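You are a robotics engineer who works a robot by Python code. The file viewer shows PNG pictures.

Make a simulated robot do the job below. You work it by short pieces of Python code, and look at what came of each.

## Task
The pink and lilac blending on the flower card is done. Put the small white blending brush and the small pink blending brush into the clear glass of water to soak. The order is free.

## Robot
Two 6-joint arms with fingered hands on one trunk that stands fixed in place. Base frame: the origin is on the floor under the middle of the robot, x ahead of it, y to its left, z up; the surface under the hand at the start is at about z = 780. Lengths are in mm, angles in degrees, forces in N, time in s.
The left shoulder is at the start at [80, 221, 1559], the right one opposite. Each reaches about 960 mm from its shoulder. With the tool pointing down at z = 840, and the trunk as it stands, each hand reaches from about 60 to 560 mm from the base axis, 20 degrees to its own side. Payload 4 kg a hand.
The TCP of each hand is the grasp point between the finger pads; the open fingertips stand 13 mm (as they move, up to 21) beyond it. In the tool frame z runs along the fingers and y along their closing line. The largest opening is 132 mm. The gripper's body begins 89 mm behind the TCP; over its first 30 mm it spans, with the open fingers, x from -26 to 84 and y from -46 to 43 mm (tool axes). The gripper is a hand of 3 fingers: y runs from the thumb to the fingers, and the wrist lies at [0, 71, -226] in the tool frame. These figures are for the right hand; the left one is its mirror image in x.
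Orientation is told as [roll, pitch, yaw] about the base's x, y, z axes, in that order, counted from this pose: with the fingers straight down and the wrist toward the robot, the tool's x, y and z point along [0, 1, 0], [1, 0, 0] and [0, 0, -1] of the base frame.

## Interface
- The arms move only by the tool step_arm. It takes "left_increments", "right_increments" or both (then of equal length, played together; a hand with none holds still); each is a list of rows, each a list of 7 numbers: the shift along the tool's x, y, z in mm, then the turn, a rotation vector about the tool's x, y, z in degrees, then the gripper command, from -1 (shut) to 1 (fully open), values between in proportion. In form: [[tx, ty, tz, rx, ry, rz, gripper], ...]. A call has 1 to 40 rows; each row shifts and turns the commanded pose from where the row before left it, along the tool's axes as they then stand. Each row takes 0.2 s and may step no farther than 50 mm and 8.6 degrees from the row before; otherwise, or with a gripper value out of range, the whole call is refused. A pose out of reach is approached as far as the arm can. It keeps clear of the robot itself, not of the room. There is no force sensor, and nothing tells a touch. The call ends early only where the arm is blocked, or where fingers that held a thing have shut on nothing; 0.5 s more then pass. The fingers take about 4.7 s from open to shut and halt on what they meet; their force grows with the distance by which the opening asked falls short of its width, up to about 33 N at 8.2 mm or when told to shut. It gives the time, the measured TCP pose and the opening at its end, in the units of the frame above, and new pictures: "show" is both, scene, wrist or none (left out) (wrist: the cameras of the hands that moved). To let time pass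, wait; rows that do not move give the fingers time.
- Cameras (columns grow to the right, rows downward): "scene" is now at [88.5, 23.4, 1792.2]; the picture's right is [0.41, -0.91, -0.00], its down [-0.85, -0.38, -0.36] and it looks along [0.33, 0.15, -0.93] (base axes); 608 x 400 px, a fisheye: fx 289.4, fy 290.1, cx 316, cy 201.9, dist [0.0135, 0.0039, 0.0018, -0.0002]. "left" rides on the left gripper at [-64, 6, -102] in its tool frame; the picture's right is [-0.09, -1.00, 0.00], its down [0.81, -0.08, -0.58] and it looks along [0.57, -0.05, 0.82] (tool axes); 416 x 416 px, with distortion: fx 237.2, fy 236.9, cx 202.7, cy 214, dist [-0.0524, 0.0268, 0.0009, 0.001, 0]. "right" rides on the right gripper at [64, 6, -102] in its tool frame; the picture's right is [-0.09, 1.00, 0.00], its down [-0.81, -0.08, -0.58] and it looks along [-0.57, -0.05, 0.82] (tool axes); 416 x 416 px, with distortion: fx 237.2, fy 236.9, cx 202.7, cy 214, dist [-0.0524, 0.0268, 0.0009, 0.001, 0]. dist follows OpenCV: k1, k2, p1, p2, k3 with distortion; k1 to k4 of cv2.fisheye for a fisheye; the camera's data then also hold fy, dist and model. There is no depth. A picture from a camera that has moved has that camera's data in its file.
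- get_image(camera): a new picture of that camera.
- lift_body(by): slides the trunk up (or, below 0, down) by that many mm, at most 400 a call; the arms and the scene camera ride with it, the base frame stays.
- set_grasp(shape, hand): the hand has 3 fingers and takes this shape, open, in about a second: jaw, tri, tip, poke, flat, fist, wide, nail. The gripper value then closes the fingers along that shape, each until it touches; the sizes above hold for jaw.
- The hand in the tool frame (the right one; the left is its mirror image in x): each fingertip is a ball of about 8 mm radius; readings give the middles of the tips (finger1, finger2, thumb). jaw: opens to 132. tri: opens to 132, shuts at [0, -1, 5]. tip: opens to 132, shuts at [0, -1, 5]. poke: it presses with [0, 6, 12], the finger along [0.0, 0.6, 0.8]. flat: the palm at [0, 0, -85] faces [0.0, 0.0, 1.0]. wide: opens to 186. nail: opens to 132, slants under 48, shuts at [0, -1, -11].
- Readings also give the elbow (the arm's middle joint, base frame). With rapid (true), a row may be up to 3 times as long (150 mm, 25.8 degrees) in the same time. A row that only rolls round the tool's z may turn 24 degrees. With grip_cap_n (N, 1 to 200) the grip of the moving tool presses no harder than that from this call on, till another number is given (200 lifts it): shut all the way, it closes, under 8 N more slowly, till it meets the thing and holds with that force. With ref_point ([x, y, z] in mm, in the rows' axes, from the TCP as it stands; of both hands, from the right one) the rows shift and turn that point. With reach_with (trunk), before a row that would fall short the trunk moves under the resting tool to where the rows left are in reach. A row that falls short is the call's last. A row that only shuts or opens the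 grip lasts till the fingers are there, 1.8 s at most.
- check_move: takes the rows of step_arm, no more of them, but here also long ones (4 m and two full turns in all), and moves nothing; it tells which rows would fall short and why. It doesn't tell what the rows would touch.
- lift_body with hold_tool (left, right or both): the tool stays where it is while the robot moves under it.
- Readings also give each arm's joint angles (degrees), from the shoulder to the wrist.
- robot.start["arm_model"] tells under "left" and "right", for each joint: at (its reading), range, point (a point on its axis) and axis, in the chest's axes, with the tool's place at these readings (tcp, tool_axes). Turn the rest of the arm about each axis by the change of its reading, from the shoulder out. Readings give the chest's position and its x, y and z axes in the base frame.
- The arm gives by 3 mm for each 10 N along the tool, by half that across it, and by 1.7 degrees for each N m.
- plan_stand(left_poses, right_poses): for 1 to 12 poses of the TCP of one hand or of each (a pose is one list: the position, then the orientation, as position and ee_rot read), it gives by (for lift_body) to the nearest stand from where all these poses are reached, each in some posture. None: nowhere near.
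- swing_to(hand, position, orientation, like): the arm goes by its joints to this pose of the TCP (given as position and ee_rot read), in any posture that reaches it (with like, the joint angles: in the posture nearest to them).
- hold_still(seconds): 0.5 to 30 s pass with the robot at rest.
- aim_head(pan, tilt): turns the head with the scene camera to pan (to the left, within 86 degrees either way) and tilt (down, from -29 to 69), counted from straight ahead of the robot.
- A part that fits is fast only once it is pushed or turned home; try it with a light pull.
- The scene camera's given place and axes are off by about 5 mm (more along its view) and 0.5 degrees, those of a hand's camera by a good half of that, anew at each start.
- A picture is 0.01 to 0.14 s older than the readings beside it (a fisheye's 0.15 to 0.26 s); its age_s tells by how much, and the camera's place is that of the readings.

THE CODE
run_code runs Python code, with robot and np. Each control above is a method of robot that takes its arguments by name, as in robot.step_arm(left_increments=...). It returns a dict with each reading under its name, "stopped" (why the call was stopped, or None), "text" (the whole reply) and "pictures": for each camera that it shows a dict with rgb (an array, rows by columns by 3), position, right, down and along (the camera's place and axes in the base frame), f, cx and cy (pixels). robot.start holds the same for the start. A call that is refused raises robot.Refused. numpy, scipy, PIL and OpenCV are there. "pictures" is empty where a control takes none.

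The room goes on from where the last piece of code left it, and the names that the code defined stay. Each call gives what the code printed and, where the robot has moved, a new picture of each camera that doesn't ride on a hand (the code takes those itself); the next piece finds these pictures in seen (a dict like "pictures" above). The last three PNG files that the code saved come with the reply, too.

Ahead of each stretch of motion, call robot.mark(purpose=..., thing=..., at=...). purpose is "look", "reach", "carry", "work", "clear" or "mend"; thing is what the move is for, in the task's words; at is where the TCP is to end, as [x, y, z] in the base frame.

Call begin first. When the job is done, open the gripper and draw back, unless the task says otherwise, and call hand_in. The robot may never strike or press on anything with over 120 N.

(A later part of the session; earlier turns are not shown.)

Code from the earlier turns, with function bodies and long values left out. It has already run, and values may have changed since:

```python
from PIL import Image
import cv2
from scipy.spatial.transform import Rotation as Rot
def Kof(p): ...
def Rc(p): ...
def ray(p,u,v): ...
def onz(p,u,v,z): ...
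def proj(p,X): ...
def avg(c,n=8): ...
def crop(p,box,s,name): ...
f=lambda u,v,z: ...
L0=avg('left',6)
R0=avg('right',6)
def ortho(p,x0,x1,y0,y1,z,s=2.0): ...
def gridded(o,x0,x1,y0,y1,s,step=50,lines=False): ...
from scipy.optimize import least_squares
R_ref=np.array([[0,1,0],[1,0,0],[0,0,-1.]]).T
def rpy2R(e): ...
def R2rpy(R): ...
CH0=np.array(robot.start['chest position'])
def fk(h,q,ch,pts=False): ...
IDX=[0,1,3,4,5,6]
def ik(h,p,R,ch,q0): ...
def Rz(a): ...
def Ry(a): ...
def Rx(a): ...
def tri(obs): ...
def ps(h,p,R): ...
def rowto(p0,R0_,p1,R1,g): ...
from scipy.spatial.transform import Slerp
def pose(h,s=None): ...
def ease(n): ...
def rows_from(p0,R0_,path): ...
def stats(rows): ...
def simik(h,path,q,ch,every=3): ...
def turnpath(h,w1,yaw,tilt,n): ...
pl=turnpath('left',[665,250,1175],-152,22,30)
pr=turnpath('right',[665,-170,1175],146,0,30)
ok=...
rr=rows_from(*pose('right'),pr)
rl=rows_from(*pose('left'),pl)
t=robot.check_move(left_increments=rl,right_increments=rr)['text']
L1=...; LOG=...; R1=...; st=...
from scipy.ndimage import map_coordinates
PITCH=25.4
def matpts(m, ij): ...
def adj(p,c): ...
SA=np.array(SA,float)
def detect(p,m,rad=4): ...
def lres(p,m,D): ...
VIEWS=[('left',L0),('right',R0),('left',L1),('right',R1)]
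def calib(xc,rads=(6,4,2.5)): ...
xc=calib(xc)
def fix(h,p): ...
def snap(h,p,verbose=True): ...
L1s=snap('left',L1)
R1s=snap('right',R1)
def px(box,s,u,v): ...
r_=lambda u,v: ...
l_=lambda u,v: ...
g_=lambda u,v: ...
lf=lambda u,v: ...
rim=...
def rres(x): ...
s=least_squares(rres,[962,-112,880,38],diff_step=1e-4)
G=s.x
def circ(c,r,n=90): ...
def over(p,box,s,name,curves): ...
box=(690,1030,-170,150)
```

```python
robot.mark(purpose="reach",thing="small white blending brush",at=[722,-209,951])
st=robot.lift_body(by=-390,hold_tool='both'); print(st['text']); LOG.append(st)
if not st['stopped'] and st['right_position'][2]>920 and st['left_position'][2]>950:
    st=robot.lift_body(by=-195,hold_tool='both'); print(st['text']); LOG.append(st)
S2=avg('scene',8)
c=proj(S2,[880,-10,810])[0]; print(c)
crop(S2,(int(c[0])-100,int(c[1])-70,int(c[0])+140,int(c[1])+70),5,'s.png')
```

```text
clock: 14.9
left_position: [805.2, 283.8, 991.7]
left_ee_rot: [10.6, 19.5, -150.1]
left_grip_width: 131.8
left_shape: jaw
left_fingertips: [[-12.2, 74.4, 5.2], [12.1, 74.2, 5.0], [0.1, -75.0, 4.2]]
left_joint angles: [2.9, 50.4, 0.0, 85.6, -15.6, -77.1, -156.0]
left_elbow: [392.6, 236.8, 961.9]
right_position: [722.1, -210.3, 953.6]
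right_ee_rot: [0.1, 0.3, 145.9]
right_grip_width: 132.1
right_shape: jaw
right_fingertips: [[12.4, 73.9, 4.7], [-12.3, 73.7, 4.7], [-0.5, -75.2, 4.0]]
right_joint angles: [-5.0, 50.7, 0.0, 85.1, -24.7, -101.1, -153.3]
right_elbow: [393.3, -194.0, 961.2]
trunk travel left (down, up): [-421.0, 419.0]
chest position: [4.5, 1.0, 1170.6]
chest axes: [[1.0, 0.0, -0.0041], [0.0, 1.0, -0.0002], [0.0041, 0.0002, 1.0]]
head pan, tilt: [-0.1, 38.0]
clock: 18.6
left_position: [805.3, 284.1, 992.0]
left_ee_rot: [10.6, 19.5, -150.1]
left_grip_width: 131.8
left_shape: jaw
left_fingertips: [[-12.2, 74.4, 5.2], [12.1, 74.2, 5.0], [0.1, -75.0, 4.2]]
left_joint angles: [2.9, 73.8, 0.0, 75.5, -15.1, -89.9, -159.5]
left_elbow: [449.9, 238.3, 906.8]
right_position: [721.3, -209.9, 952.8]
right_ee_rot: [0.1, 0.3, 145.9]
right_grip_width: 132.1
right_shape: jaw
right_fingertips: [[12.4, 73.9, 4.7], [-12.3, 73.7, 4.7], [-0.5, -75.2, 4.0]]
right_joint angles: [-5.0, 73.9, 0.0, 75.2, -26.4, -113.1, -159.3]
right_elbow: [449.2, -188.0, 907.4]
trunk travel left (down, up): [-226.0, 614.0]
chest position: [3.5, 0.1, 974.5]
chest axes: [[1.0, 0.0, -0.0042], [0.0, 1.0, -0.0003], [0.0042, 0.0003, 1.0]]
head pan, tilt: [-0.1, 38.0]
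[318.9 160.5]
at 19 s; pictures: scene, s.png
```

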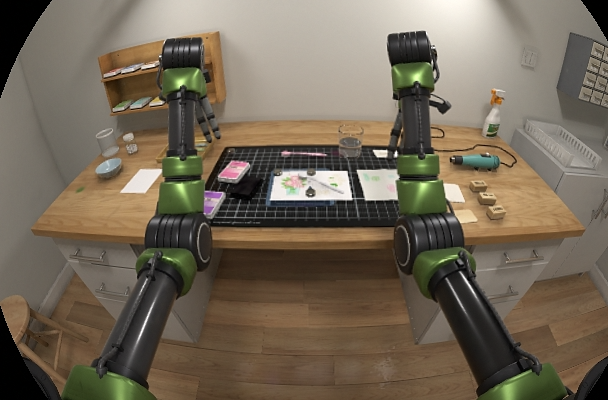

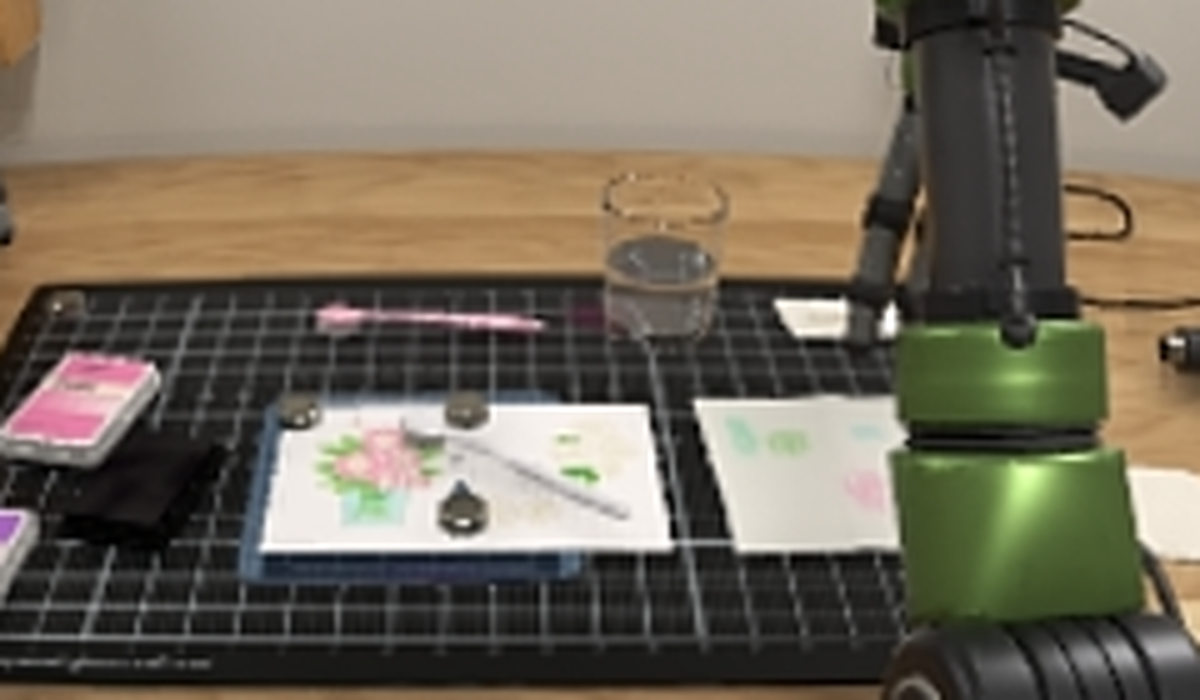

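```python
def CH(): return np.array(st['chest position'])+[5,-.5,-1.5]
def gv(w): return w/66-1
def line(p0,Ra,p1,Rb,n,g0,g1=None,bump=(0,0,0)):
    g1=g0 if g1 is None else g1; sl=Slerp([0,1],Rot.from_matrix([Ra,Rb]))
    return [(np.array(p0)+(np.array(p1)-np.array(p0))*s+np.array(bump)*4*s*(1-s),sl(min(s,1)).as_matrix(),g0+(g1-g0)*min(1,(i+1)/n*1.3)) for i,s in enumerate(ease(n))]
def go(h,path,base=None,check=True,**kw):
    global st
    rows=rows_from(*(base or pose(h)),path)
    if check:
        t=robot.check_move(**{h+'_increments':rows})['text']
        if not t.startswith('every row'): print('NOT RUN:',t); return False
    st=robot.step_arm(**{h+'_increments':rows},**kw); LOG.append(st)
    p,R=pose(h)
    print(stats(rows),'stopped',st['stopped'],'\n pos',p,'err',p-path[-1][0],'rot err',Rot.from_matrix(R@path[-1][1].T).as_rotvec(degrees=True),'\n width',st[h+'_grip_width'],'tips',st[h+'_fingertips'],'\n q',st[h+'_joint angles'],'chest',st['chest position'])
    return not st['stopped']
wE=onz(*r_(772,88),795.5); wH=onz(*r_(775,612),804.3); wd=(wH-wE); print(wE,wH,np.linalg.norm(wd)); wd/=np.linalg.norm(wd)
psi=np.degrees(np.arctan2(wd[1],wd[0])); wG=wE+wd*34; print(psi,wG)
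Rw=Rz(psi+90)@R_ref
robot.mark(purpose="reach",thing="small white blending brush",at=[float(wG[0]),float(wG[1]),792])
st=robot.set_grasp(shape='nail',hand='right'); print(st['right_fingertips'],st['right_grip_width'])
go('right',line(*pose('right'),[wG[0],wG[1],830],Rw,18,gv(28),gv(28),bump=(0,0,20)))
R2=avg('right',5); R2s=snap('right',R2)
crop(R2,(0,0,416,416),2.7,'r.png')
S3=avg('scene',6); crop(S3,(240,60,420,220),6,'s.png')
L2=avg('left',5); crop(L2,(0,150,266,416),4,'l.png')
```

```text
[747.3 -74.8 795.5] [820.1  39.3 804.3] 135.5963370122386
57.44458158335168 [765.6 -46.2 797.7]
[[12.4, 73.9, 4.7], [-12.3, 73.7, 4.7], [-0.5, -75.2, 4.0]] 132.1
(18, np.float64(17.8), np.float64(0.1)) stopped None 
 pos [766.4 -46.1 831. ] err [0.8 0.1 1. ] rot err [ 0.1  0.2 -0.1] 
 width 27.9 tips [[12.0, 22.1, -10.5], [-12.0, 21.8, -11.7], [0.0, -23.1, -11.9]] 
 q [-18.8, 69.6, 0.0, 58.4, -30.5, -98.9, -141.3] chest [3.6, 0.6, 974.5]
snap 221 0.05 [-0.1 -0.4 -0.6] [-0.04, -0.02, 0.0]
at 23 s; pictures: scene, r.png, s.png, l.png
```

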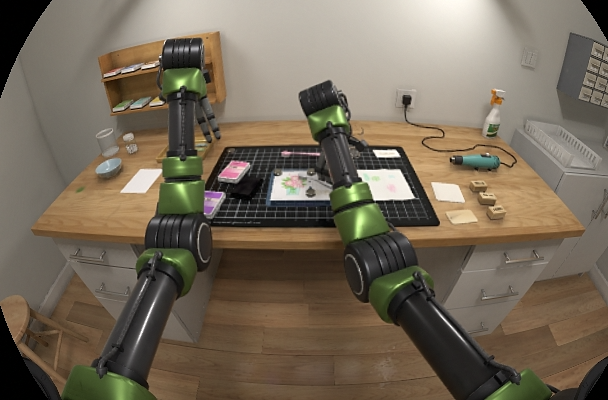

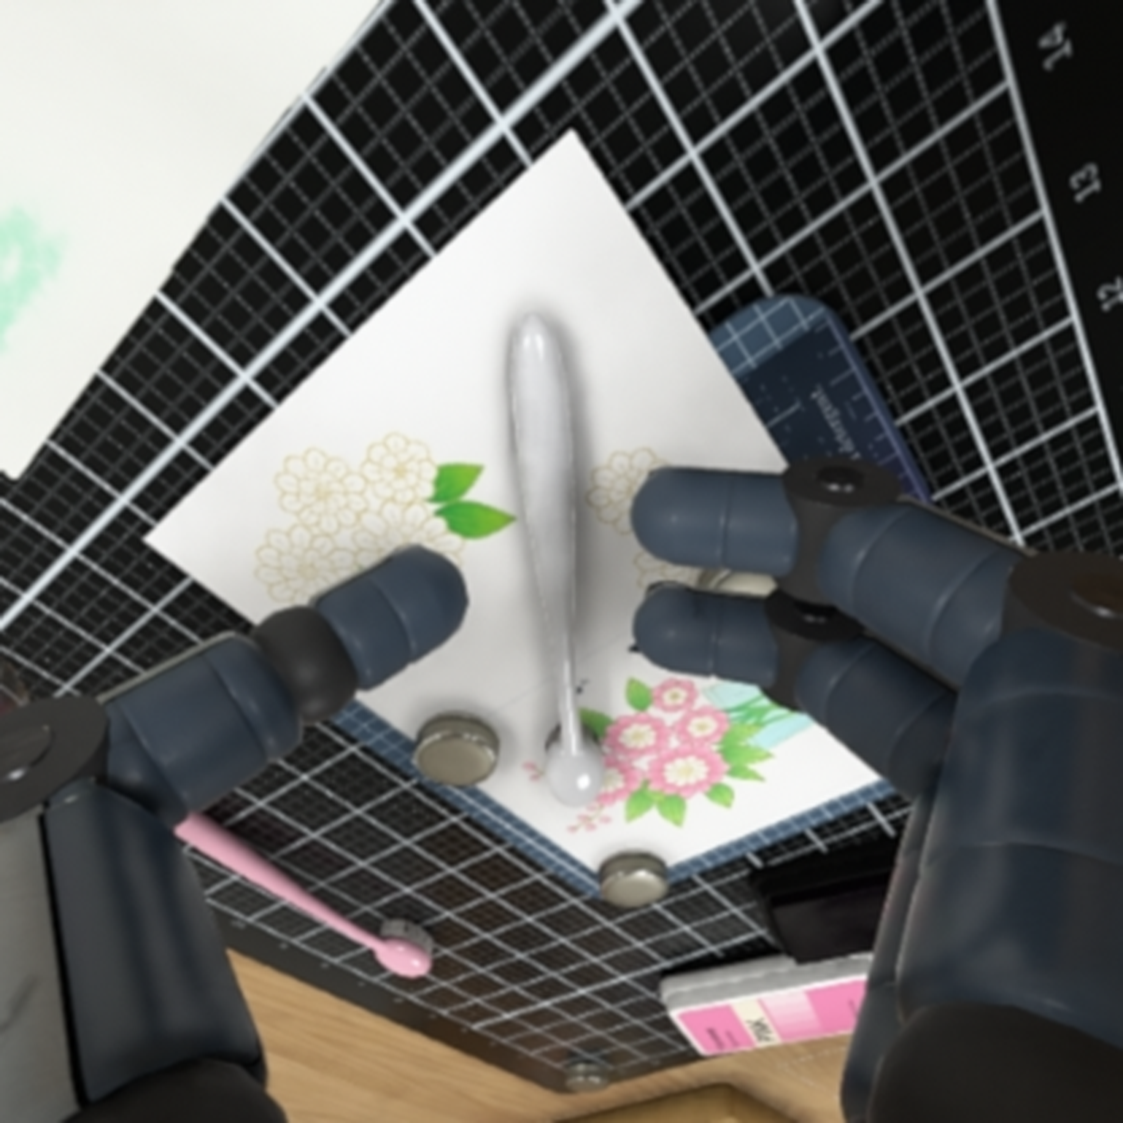

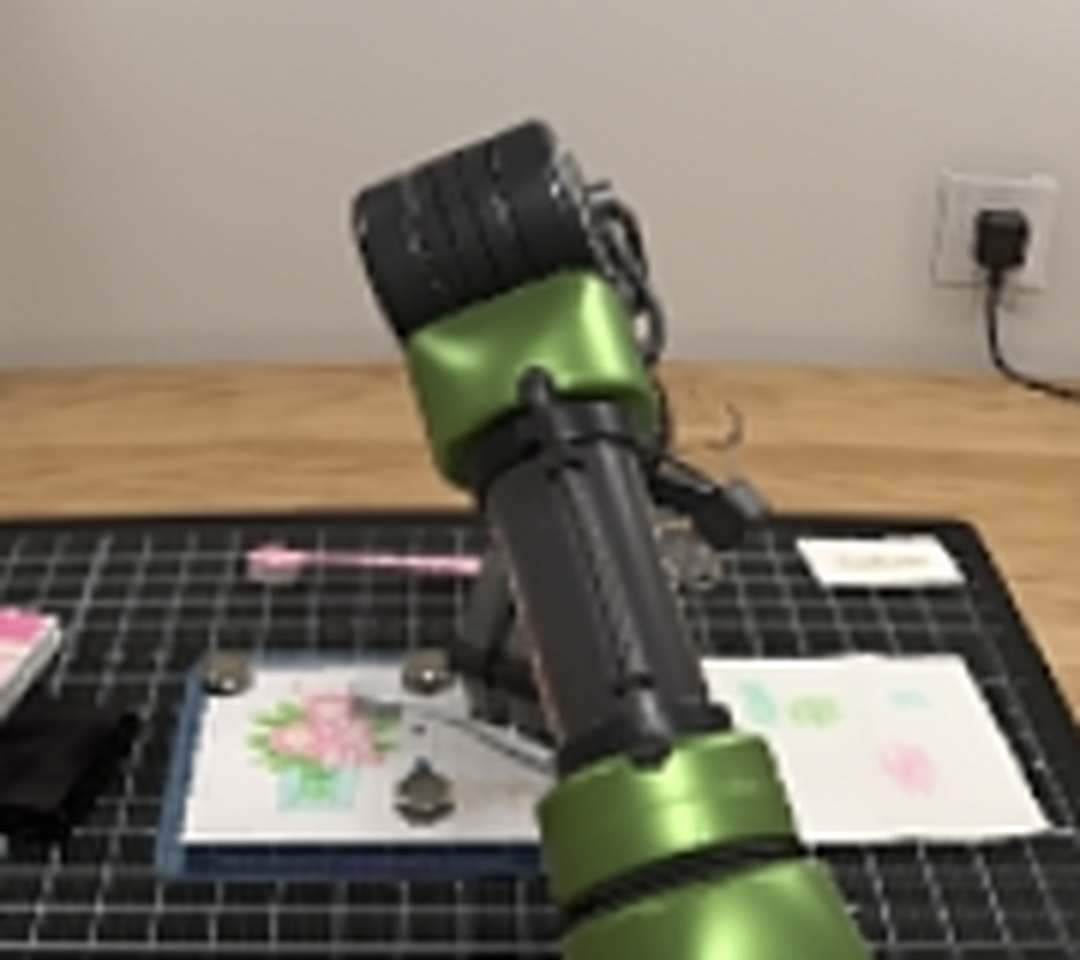

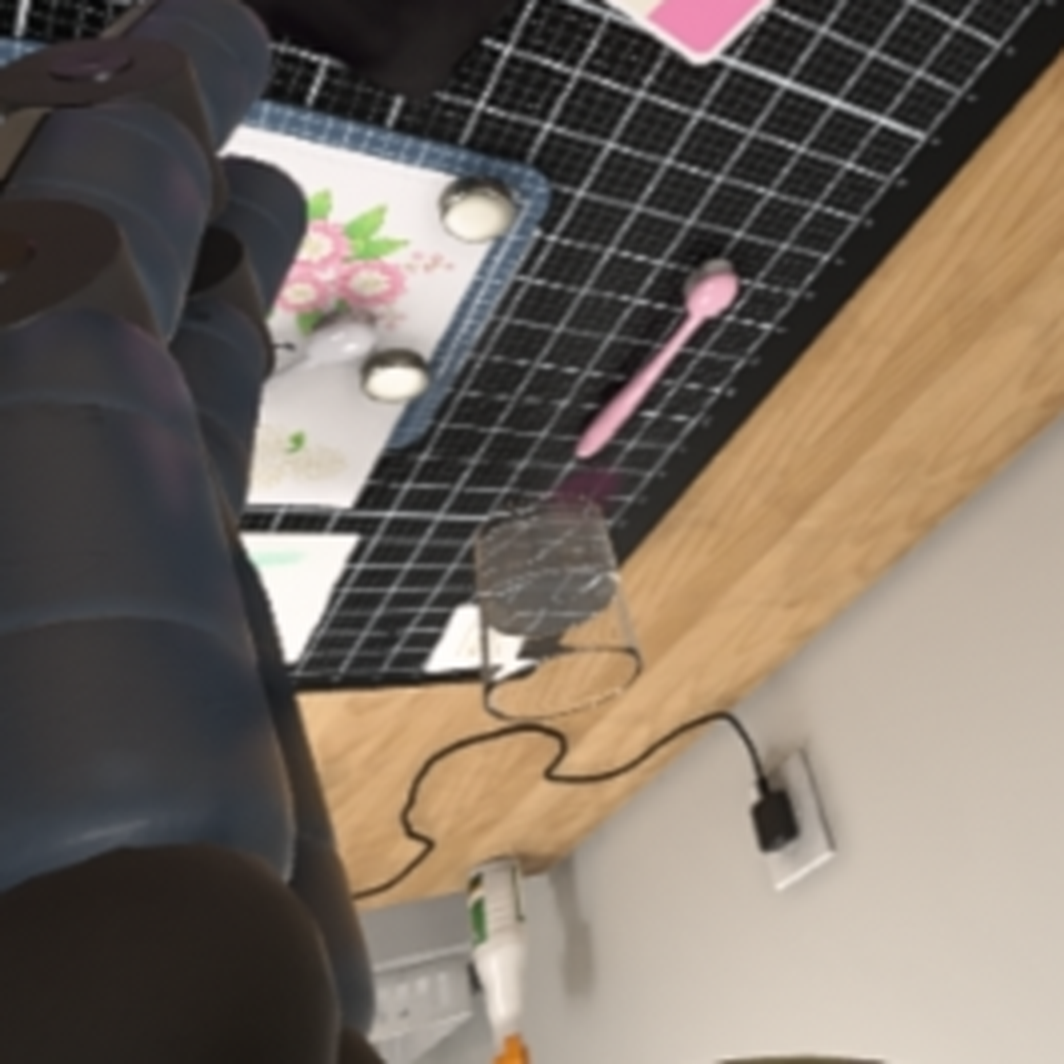

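```python
r2=lambda u,v:(R2s,*px((0,0),2.7,u,v))
print('corner near',tri([r2(571,128),(R1s,*px((0,0),2.5,652,487))]))
print('corner far',tri([r2(144,540),r_(226,317),lf(220,692)]))
print('leaf tip',tri([r2(516,519),r_(720,287)]))
print('w end',tri([r2(533,312),r_(772,88)]))
print('w head',tri([r2(575,779),r_(775,612),(L1s,*px((55,195),11,330,455))]))
print('p head',tri([r2(405,958),r_(448,924),l_(587,152)]))
def toolcam(h,p,s=None):
    P_,R=pose(h,s); q=dict(p); q['position']=R.T@(p['position']-P_); q['right'],q['down'],q['along']=(R.T@Rc(p)).T; return q
TCr=toolcam('right',fix('right',R2)); TCl=toolcam('left',fix('left',L2)); print(TCr['position'],TCl['position'])
def onx(p,u,v,x):
    d=ray(p,u,v); o=np.array(p['position']); return o+d*(x-o[0])/d[0]
for n,u,v,x in [('f1 dip',841,480,21.5),('f1 pip',1100,598,22.5),('th pip',10,755,11),('f1 tip',680,517,12),('f2 tip',672,627,-12),('th tip',425,590,0)]:
    print(n,onx(TCr,*px((0,0),2.7,u,v),x))
for n,u,v,x in [('open f1 dip',956,427,21.5),('open f1 pip',1020,552,22.5),('open th pip',50,685,11)]:
    print(n,onx(TCr,*px((0,0),2.5,u,v),x))
def ball(p,c,r):
    d=np.array(c)-p['position']; d/=np.linalg.norm(d); a=np.cross(d,[0,1,.1]); a/=np.linalg.norm(a); b=np.cross(d,a); t=np.linspace(0,2*np.pi,40)[:,None]
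    return np.array(c)+r*(a*np.cos(t)+b*np.sin(t))
over(TCr,(130,150,300,280),7,'r.png',[ball(TCr,c,8.5) for c in st['right_fingertips']])
box=(720,850,-100,70)
Image.fromarray(gridded(ortho(R2s,*box,798,7),*box,7,20)).save('s.png')
crop(R2,(60,290,170,370),10,'l.png')
```

```text
corner near (array([722.3, -94.2, 790.9]), [array([ 0.4, -0.2]), array([-0.1,  0. ])])
corner far (array([862.7, -92.2, 791.1]), [array([-0.1,  0.1]), array([ 0.1, -0.1]), array([0.1, 0. ])])
leaf tip (array([782.2, -37.2, 791.2]), [array([-0.,  0.]), array([ 0., -0.])])
w end (array([747.5, -73.9, 794.3]), [array([-0.2,  0.1]), array([ 0.1, -0. ])])
w head (array([820.1,  39. , 805.2]), [array([ 0.5, -1.1]), array([0. , 0.3]), array([0.3, 0.2])])
p head (array([958.4,  99.8, 801. ]), [array([-0.1,  0.2]), array([ 0.1, -0.1]), array([0., 0.])])
[  63.     6.9 -100.4] [ -62.1    6.6 -103.2]
f1 dip [ 21.5  42.5 -23.3]
f1 pip [ 22.5  56.1 -52.5]
th pip [ 11.  -59.8 -53.7]
f1 tip [ 12.   22.8 -13.8]
f2 tip [-12.   22.5 -11.6]
th tip [  0.  -20.1 -11.6]
open f1 dip [ 21.5  68.8 -22. ]
open f1 pip [ 22.5  56.4 -52.3]
open th pip [ 11.  -55.7 -51.7]
at 23 s; pictures: r.png, s.png, l.png
```

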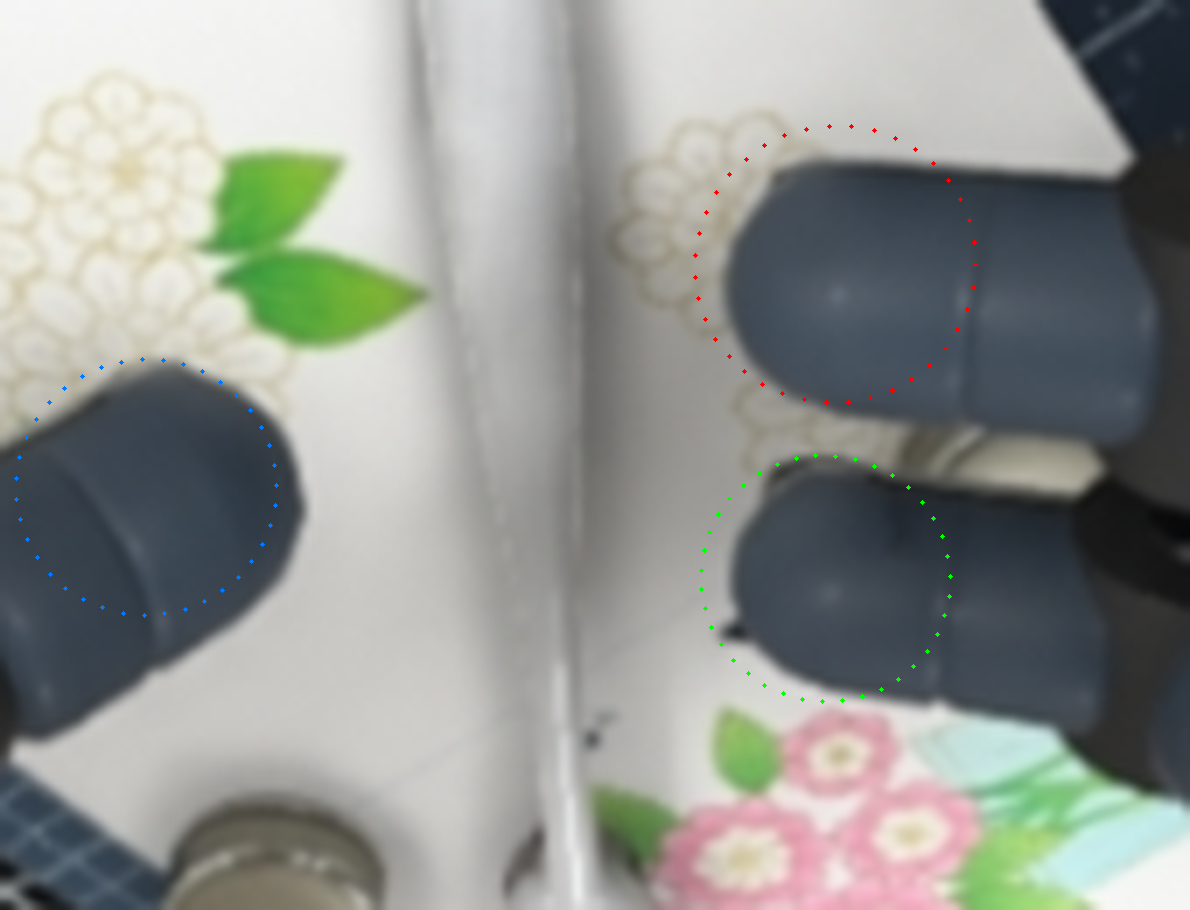

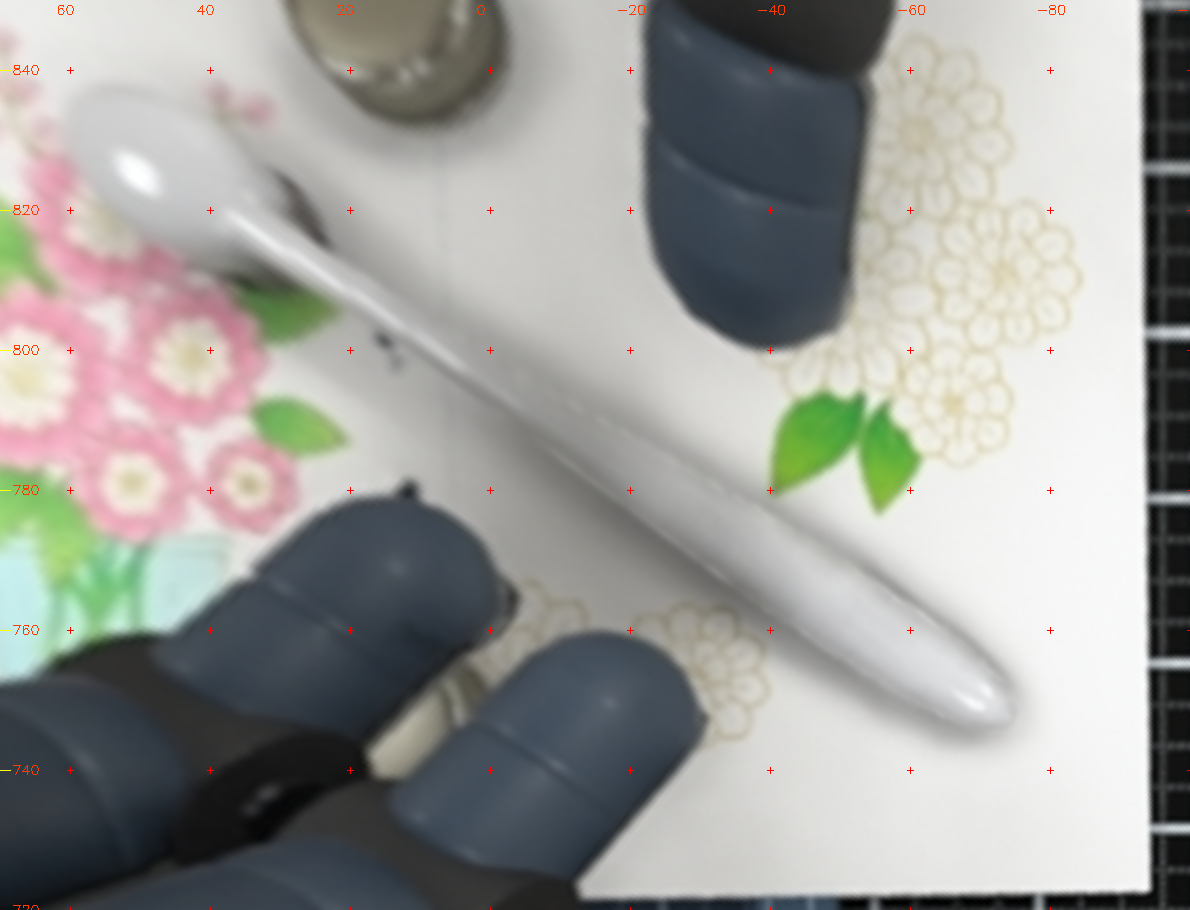

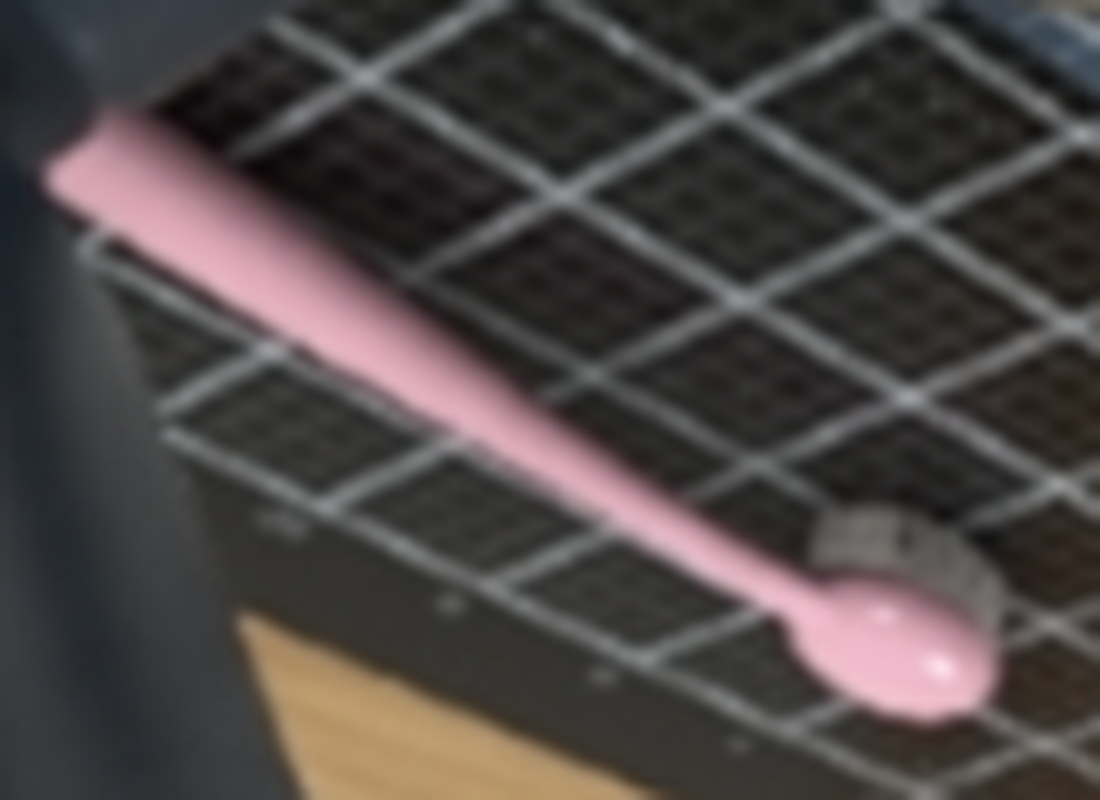

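```python
wE=np.array([747.5,-73.9,794.3]); wH=np.array([820.1,39,804.5]); wd=(wH-wE)/np.linalg.norm(wH-wE)
go('right',line(*pose('right'),[764.6,-48,788.8],Rw,8,gv(28)))
R3=avg('right',4); R3s=snap('right',R3); crop(R3,(100,60,330,330),4,'r.png')
p,R=pose('right')
if np.linalg.norm(p-[764.6,-48,788.8])<1.8:
    go('right',[(p,R,-1)]*2,grip_cap_n=5,check=False)
    R4=avg('right',4); crop(R4,(100,60,330,330),4,'l.png')
```

```text
(8, np.float64(7.8), np.float64(0.0)) stopped None 
 pos [765.9 -48.6 788.8] err [ 1.3 -0.6  0. ] rot err [ 0.  -0.1  0.4] 
 width 27.9 tips [[12.0, 22.1, -10.5], [-12.0, 21.8, -11.7], [0.0, -23.1, -11.9]] 
 q [-18.6, 64.7, 0.0, 61.0, -30.2, -96.5, -140.5] chest [3.5, 0.6, 974.5]
snap 109 0.05 [-0.  -0.1 -0.5] [0.03, 0.03, 0.02]
(2, np.float64(0.0), np.float64(0.0)) stopped None 
 pos [766.  -48.8 788.8] err [ 0.1 -0.2  0. ] rot err [0. 0. 0.] 
 width 4.5 tips [[12.2, 10.6, -11.2], [-12.2, 11.1, -10.8], [-0.5, -10.9, -12.0]] 
 q [-18.6, 64.7, 0.0, 61.0, -30.1, -96.4, -140.5] chest [3.5, 0.6, 974.5]
at 28 s; pictures: scene, r.png, l.png
```

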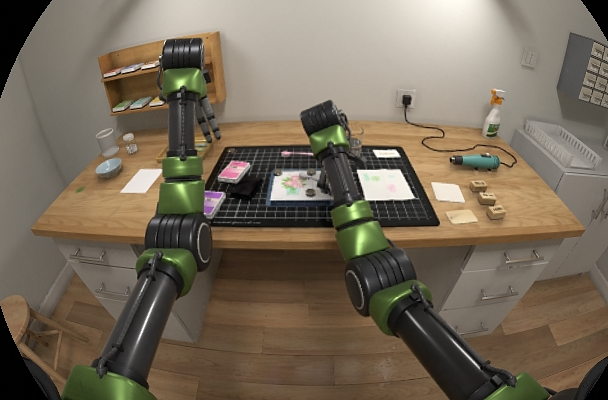

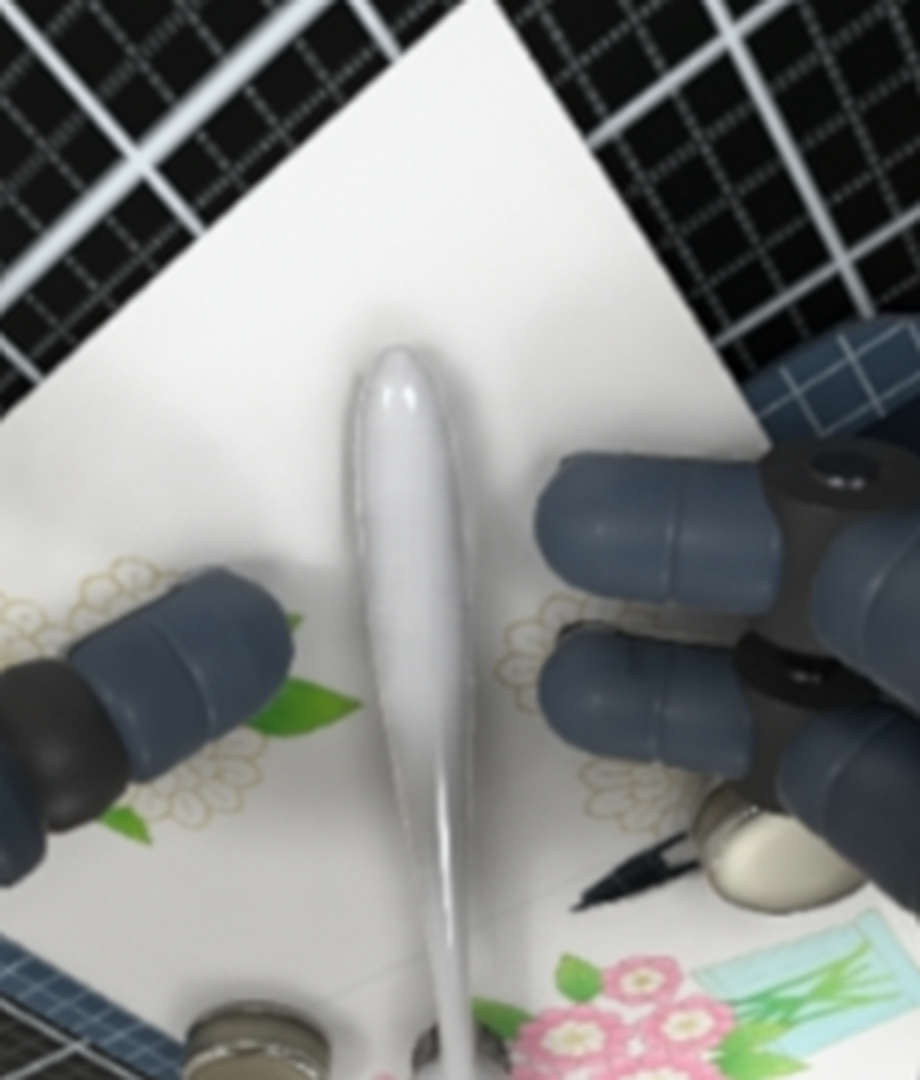

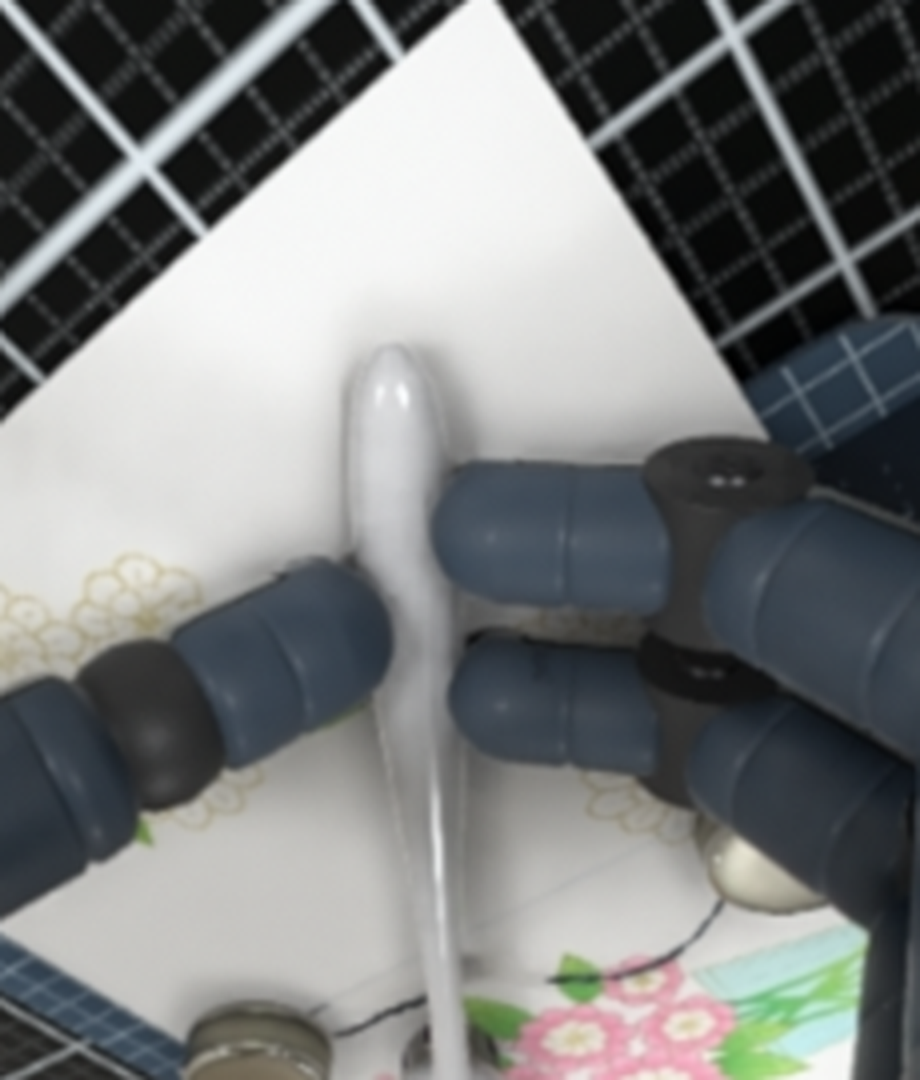

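```python
r=robot.get_image(camera='right'); print(r['text'])
R4=avg('right',8); R4s=snap('right',R4)
TC4=toolcam('right',fix('right',R4))
over(TC4,(150,135,270,265),9,'r.png',[ball(TC4,c,8) for c in st['right_fingertips']])
r3=lambda u,v:(R3s,*px((100,60),4,u,v))
print('w end',tri([r2(533,312),r3(398,345)]),'leaf',tri([r2(516,519),r3(362,705)]))
over(TCr,(20,130,400,260),3.3,'l.png',[ball(TCr,c,8) for c in robot.start['right_fingertips']])
q=dict(TCr); q['rgb']=R0['rgb']
over(q,(20,130,400,260),3.6,'l.png',[ball(TCr,c,8) for c in robot.start['right_fingertips']])
crop(R3,(150,135,270,265),9,'s.png')
```

```text
taken
snap 90 0.05 [ 0.1 -0.1 -0.6] [0.03, 0.03, 0.03]
w end (array([747.7, -73.6, 792.6]), [array([-0.1,  0. ]), array([ 0.1, -0. ])]) leaf (array([782.1, -37.3, 791.4]), [array([-0.1, -0. ]), array([0.1, 0. ])])
at 28 s; pictures: r.png, l.png, s.png
```

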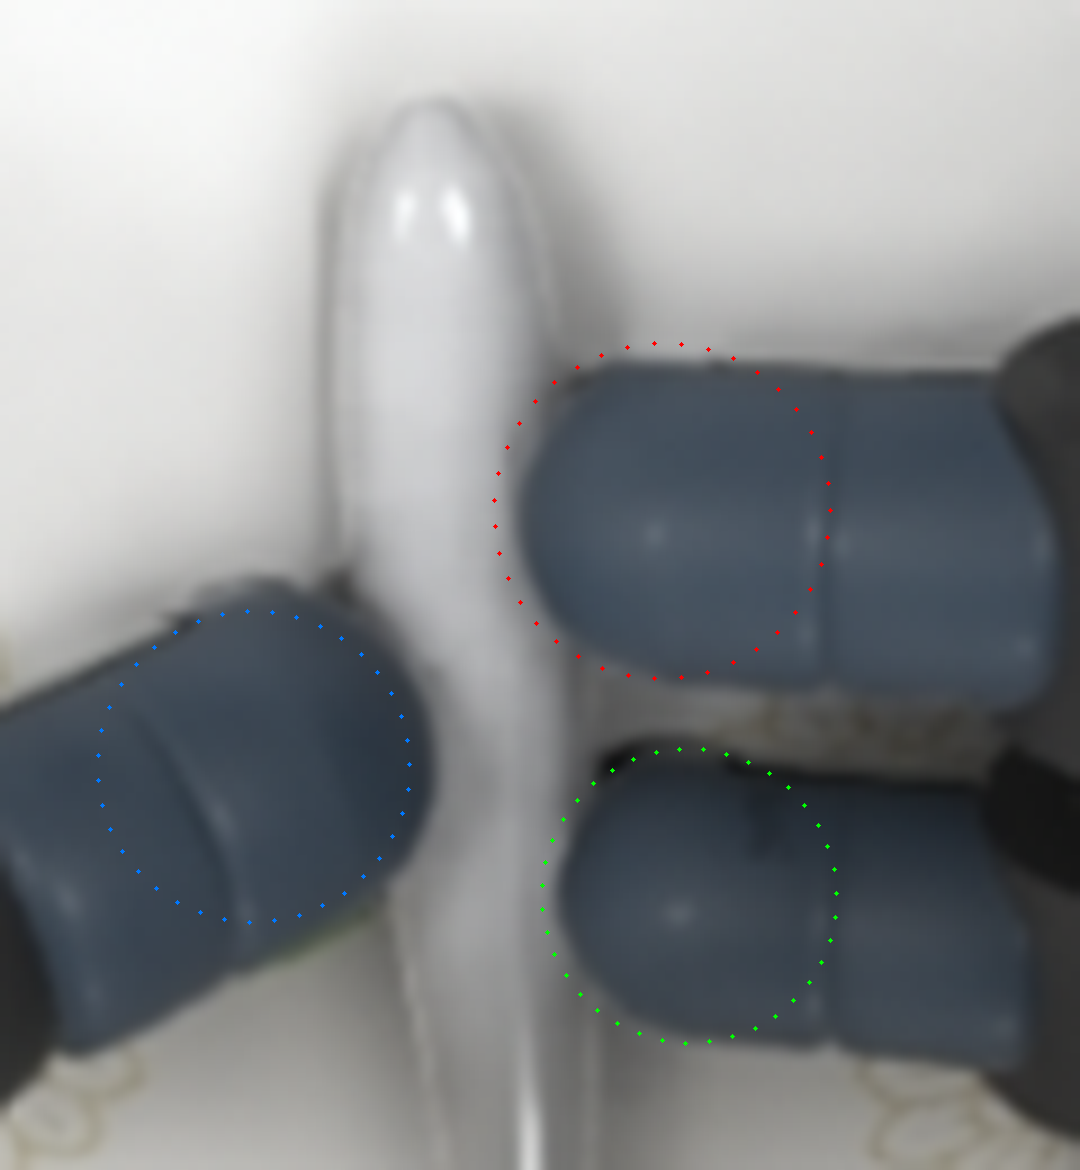

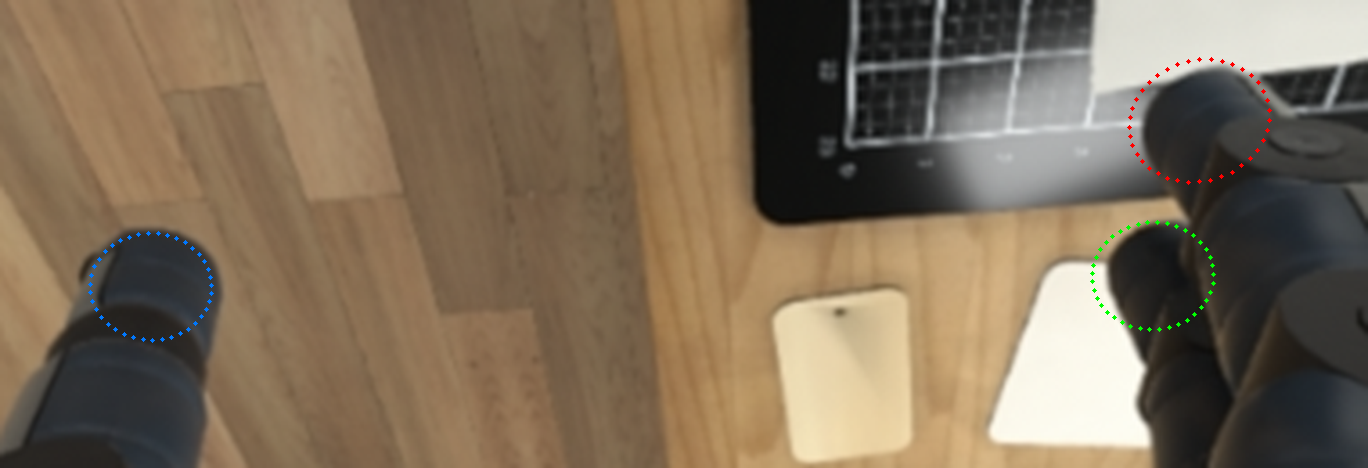

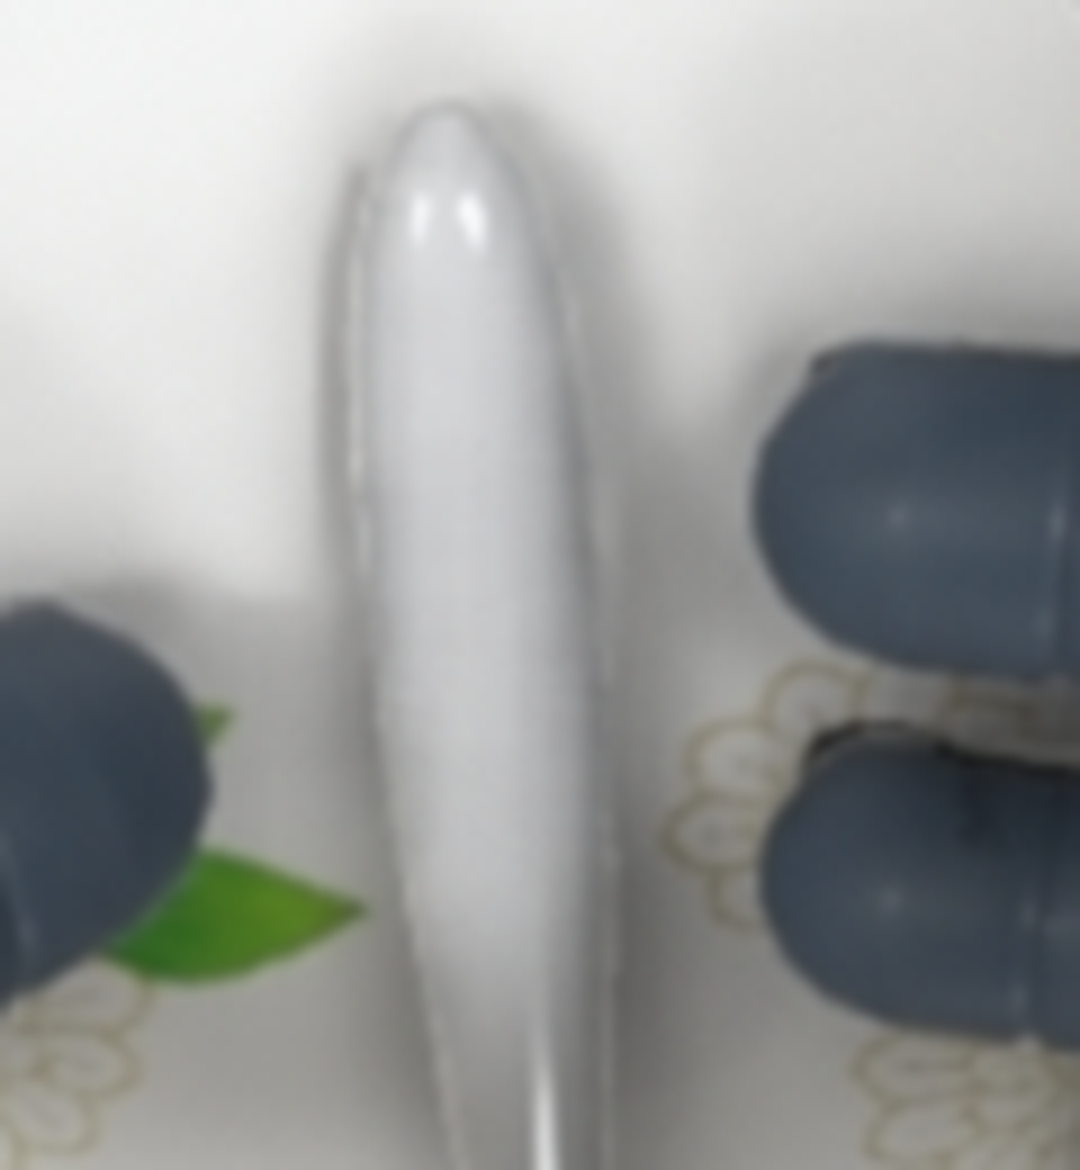

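```python
robot.mark(purpose="carry",thing="small white blending brush",at=[970,-125,915])
p,R=pose('right')
go('right',[(p+[0,0,z],R,-1) for z in (3,9,17,25,30)])
R5=avg('right',6); crop(R5,(100,60,330,330),4,'r.png'); crop(R5,(150,135,270,265),9,'l.png')
S4=avg('scene',6); crop(S4,(260,130,380,220),9,'s.png')
```

```text
(5, np.float64(8.0), np.float64(0.0)) stopped None 
 pos [764.9 -47.9 818.7] err [-1.1  0.9 -0.1] rot err [-0.1  0.1 -0. ] 
 width 4.6 tips [[12.7, 9.7, -10.9], [-11.6, 9.6, -11.5], [-0.5, -10.9, -12.0]] 
 q [-18.6, 67.6, 0.0, 60.2, -30.3, -98.3, -141.6] chest [3.6, 0.6, 974.5]
at 29 s; pictures: scene, r.png, l.png, s.png
```

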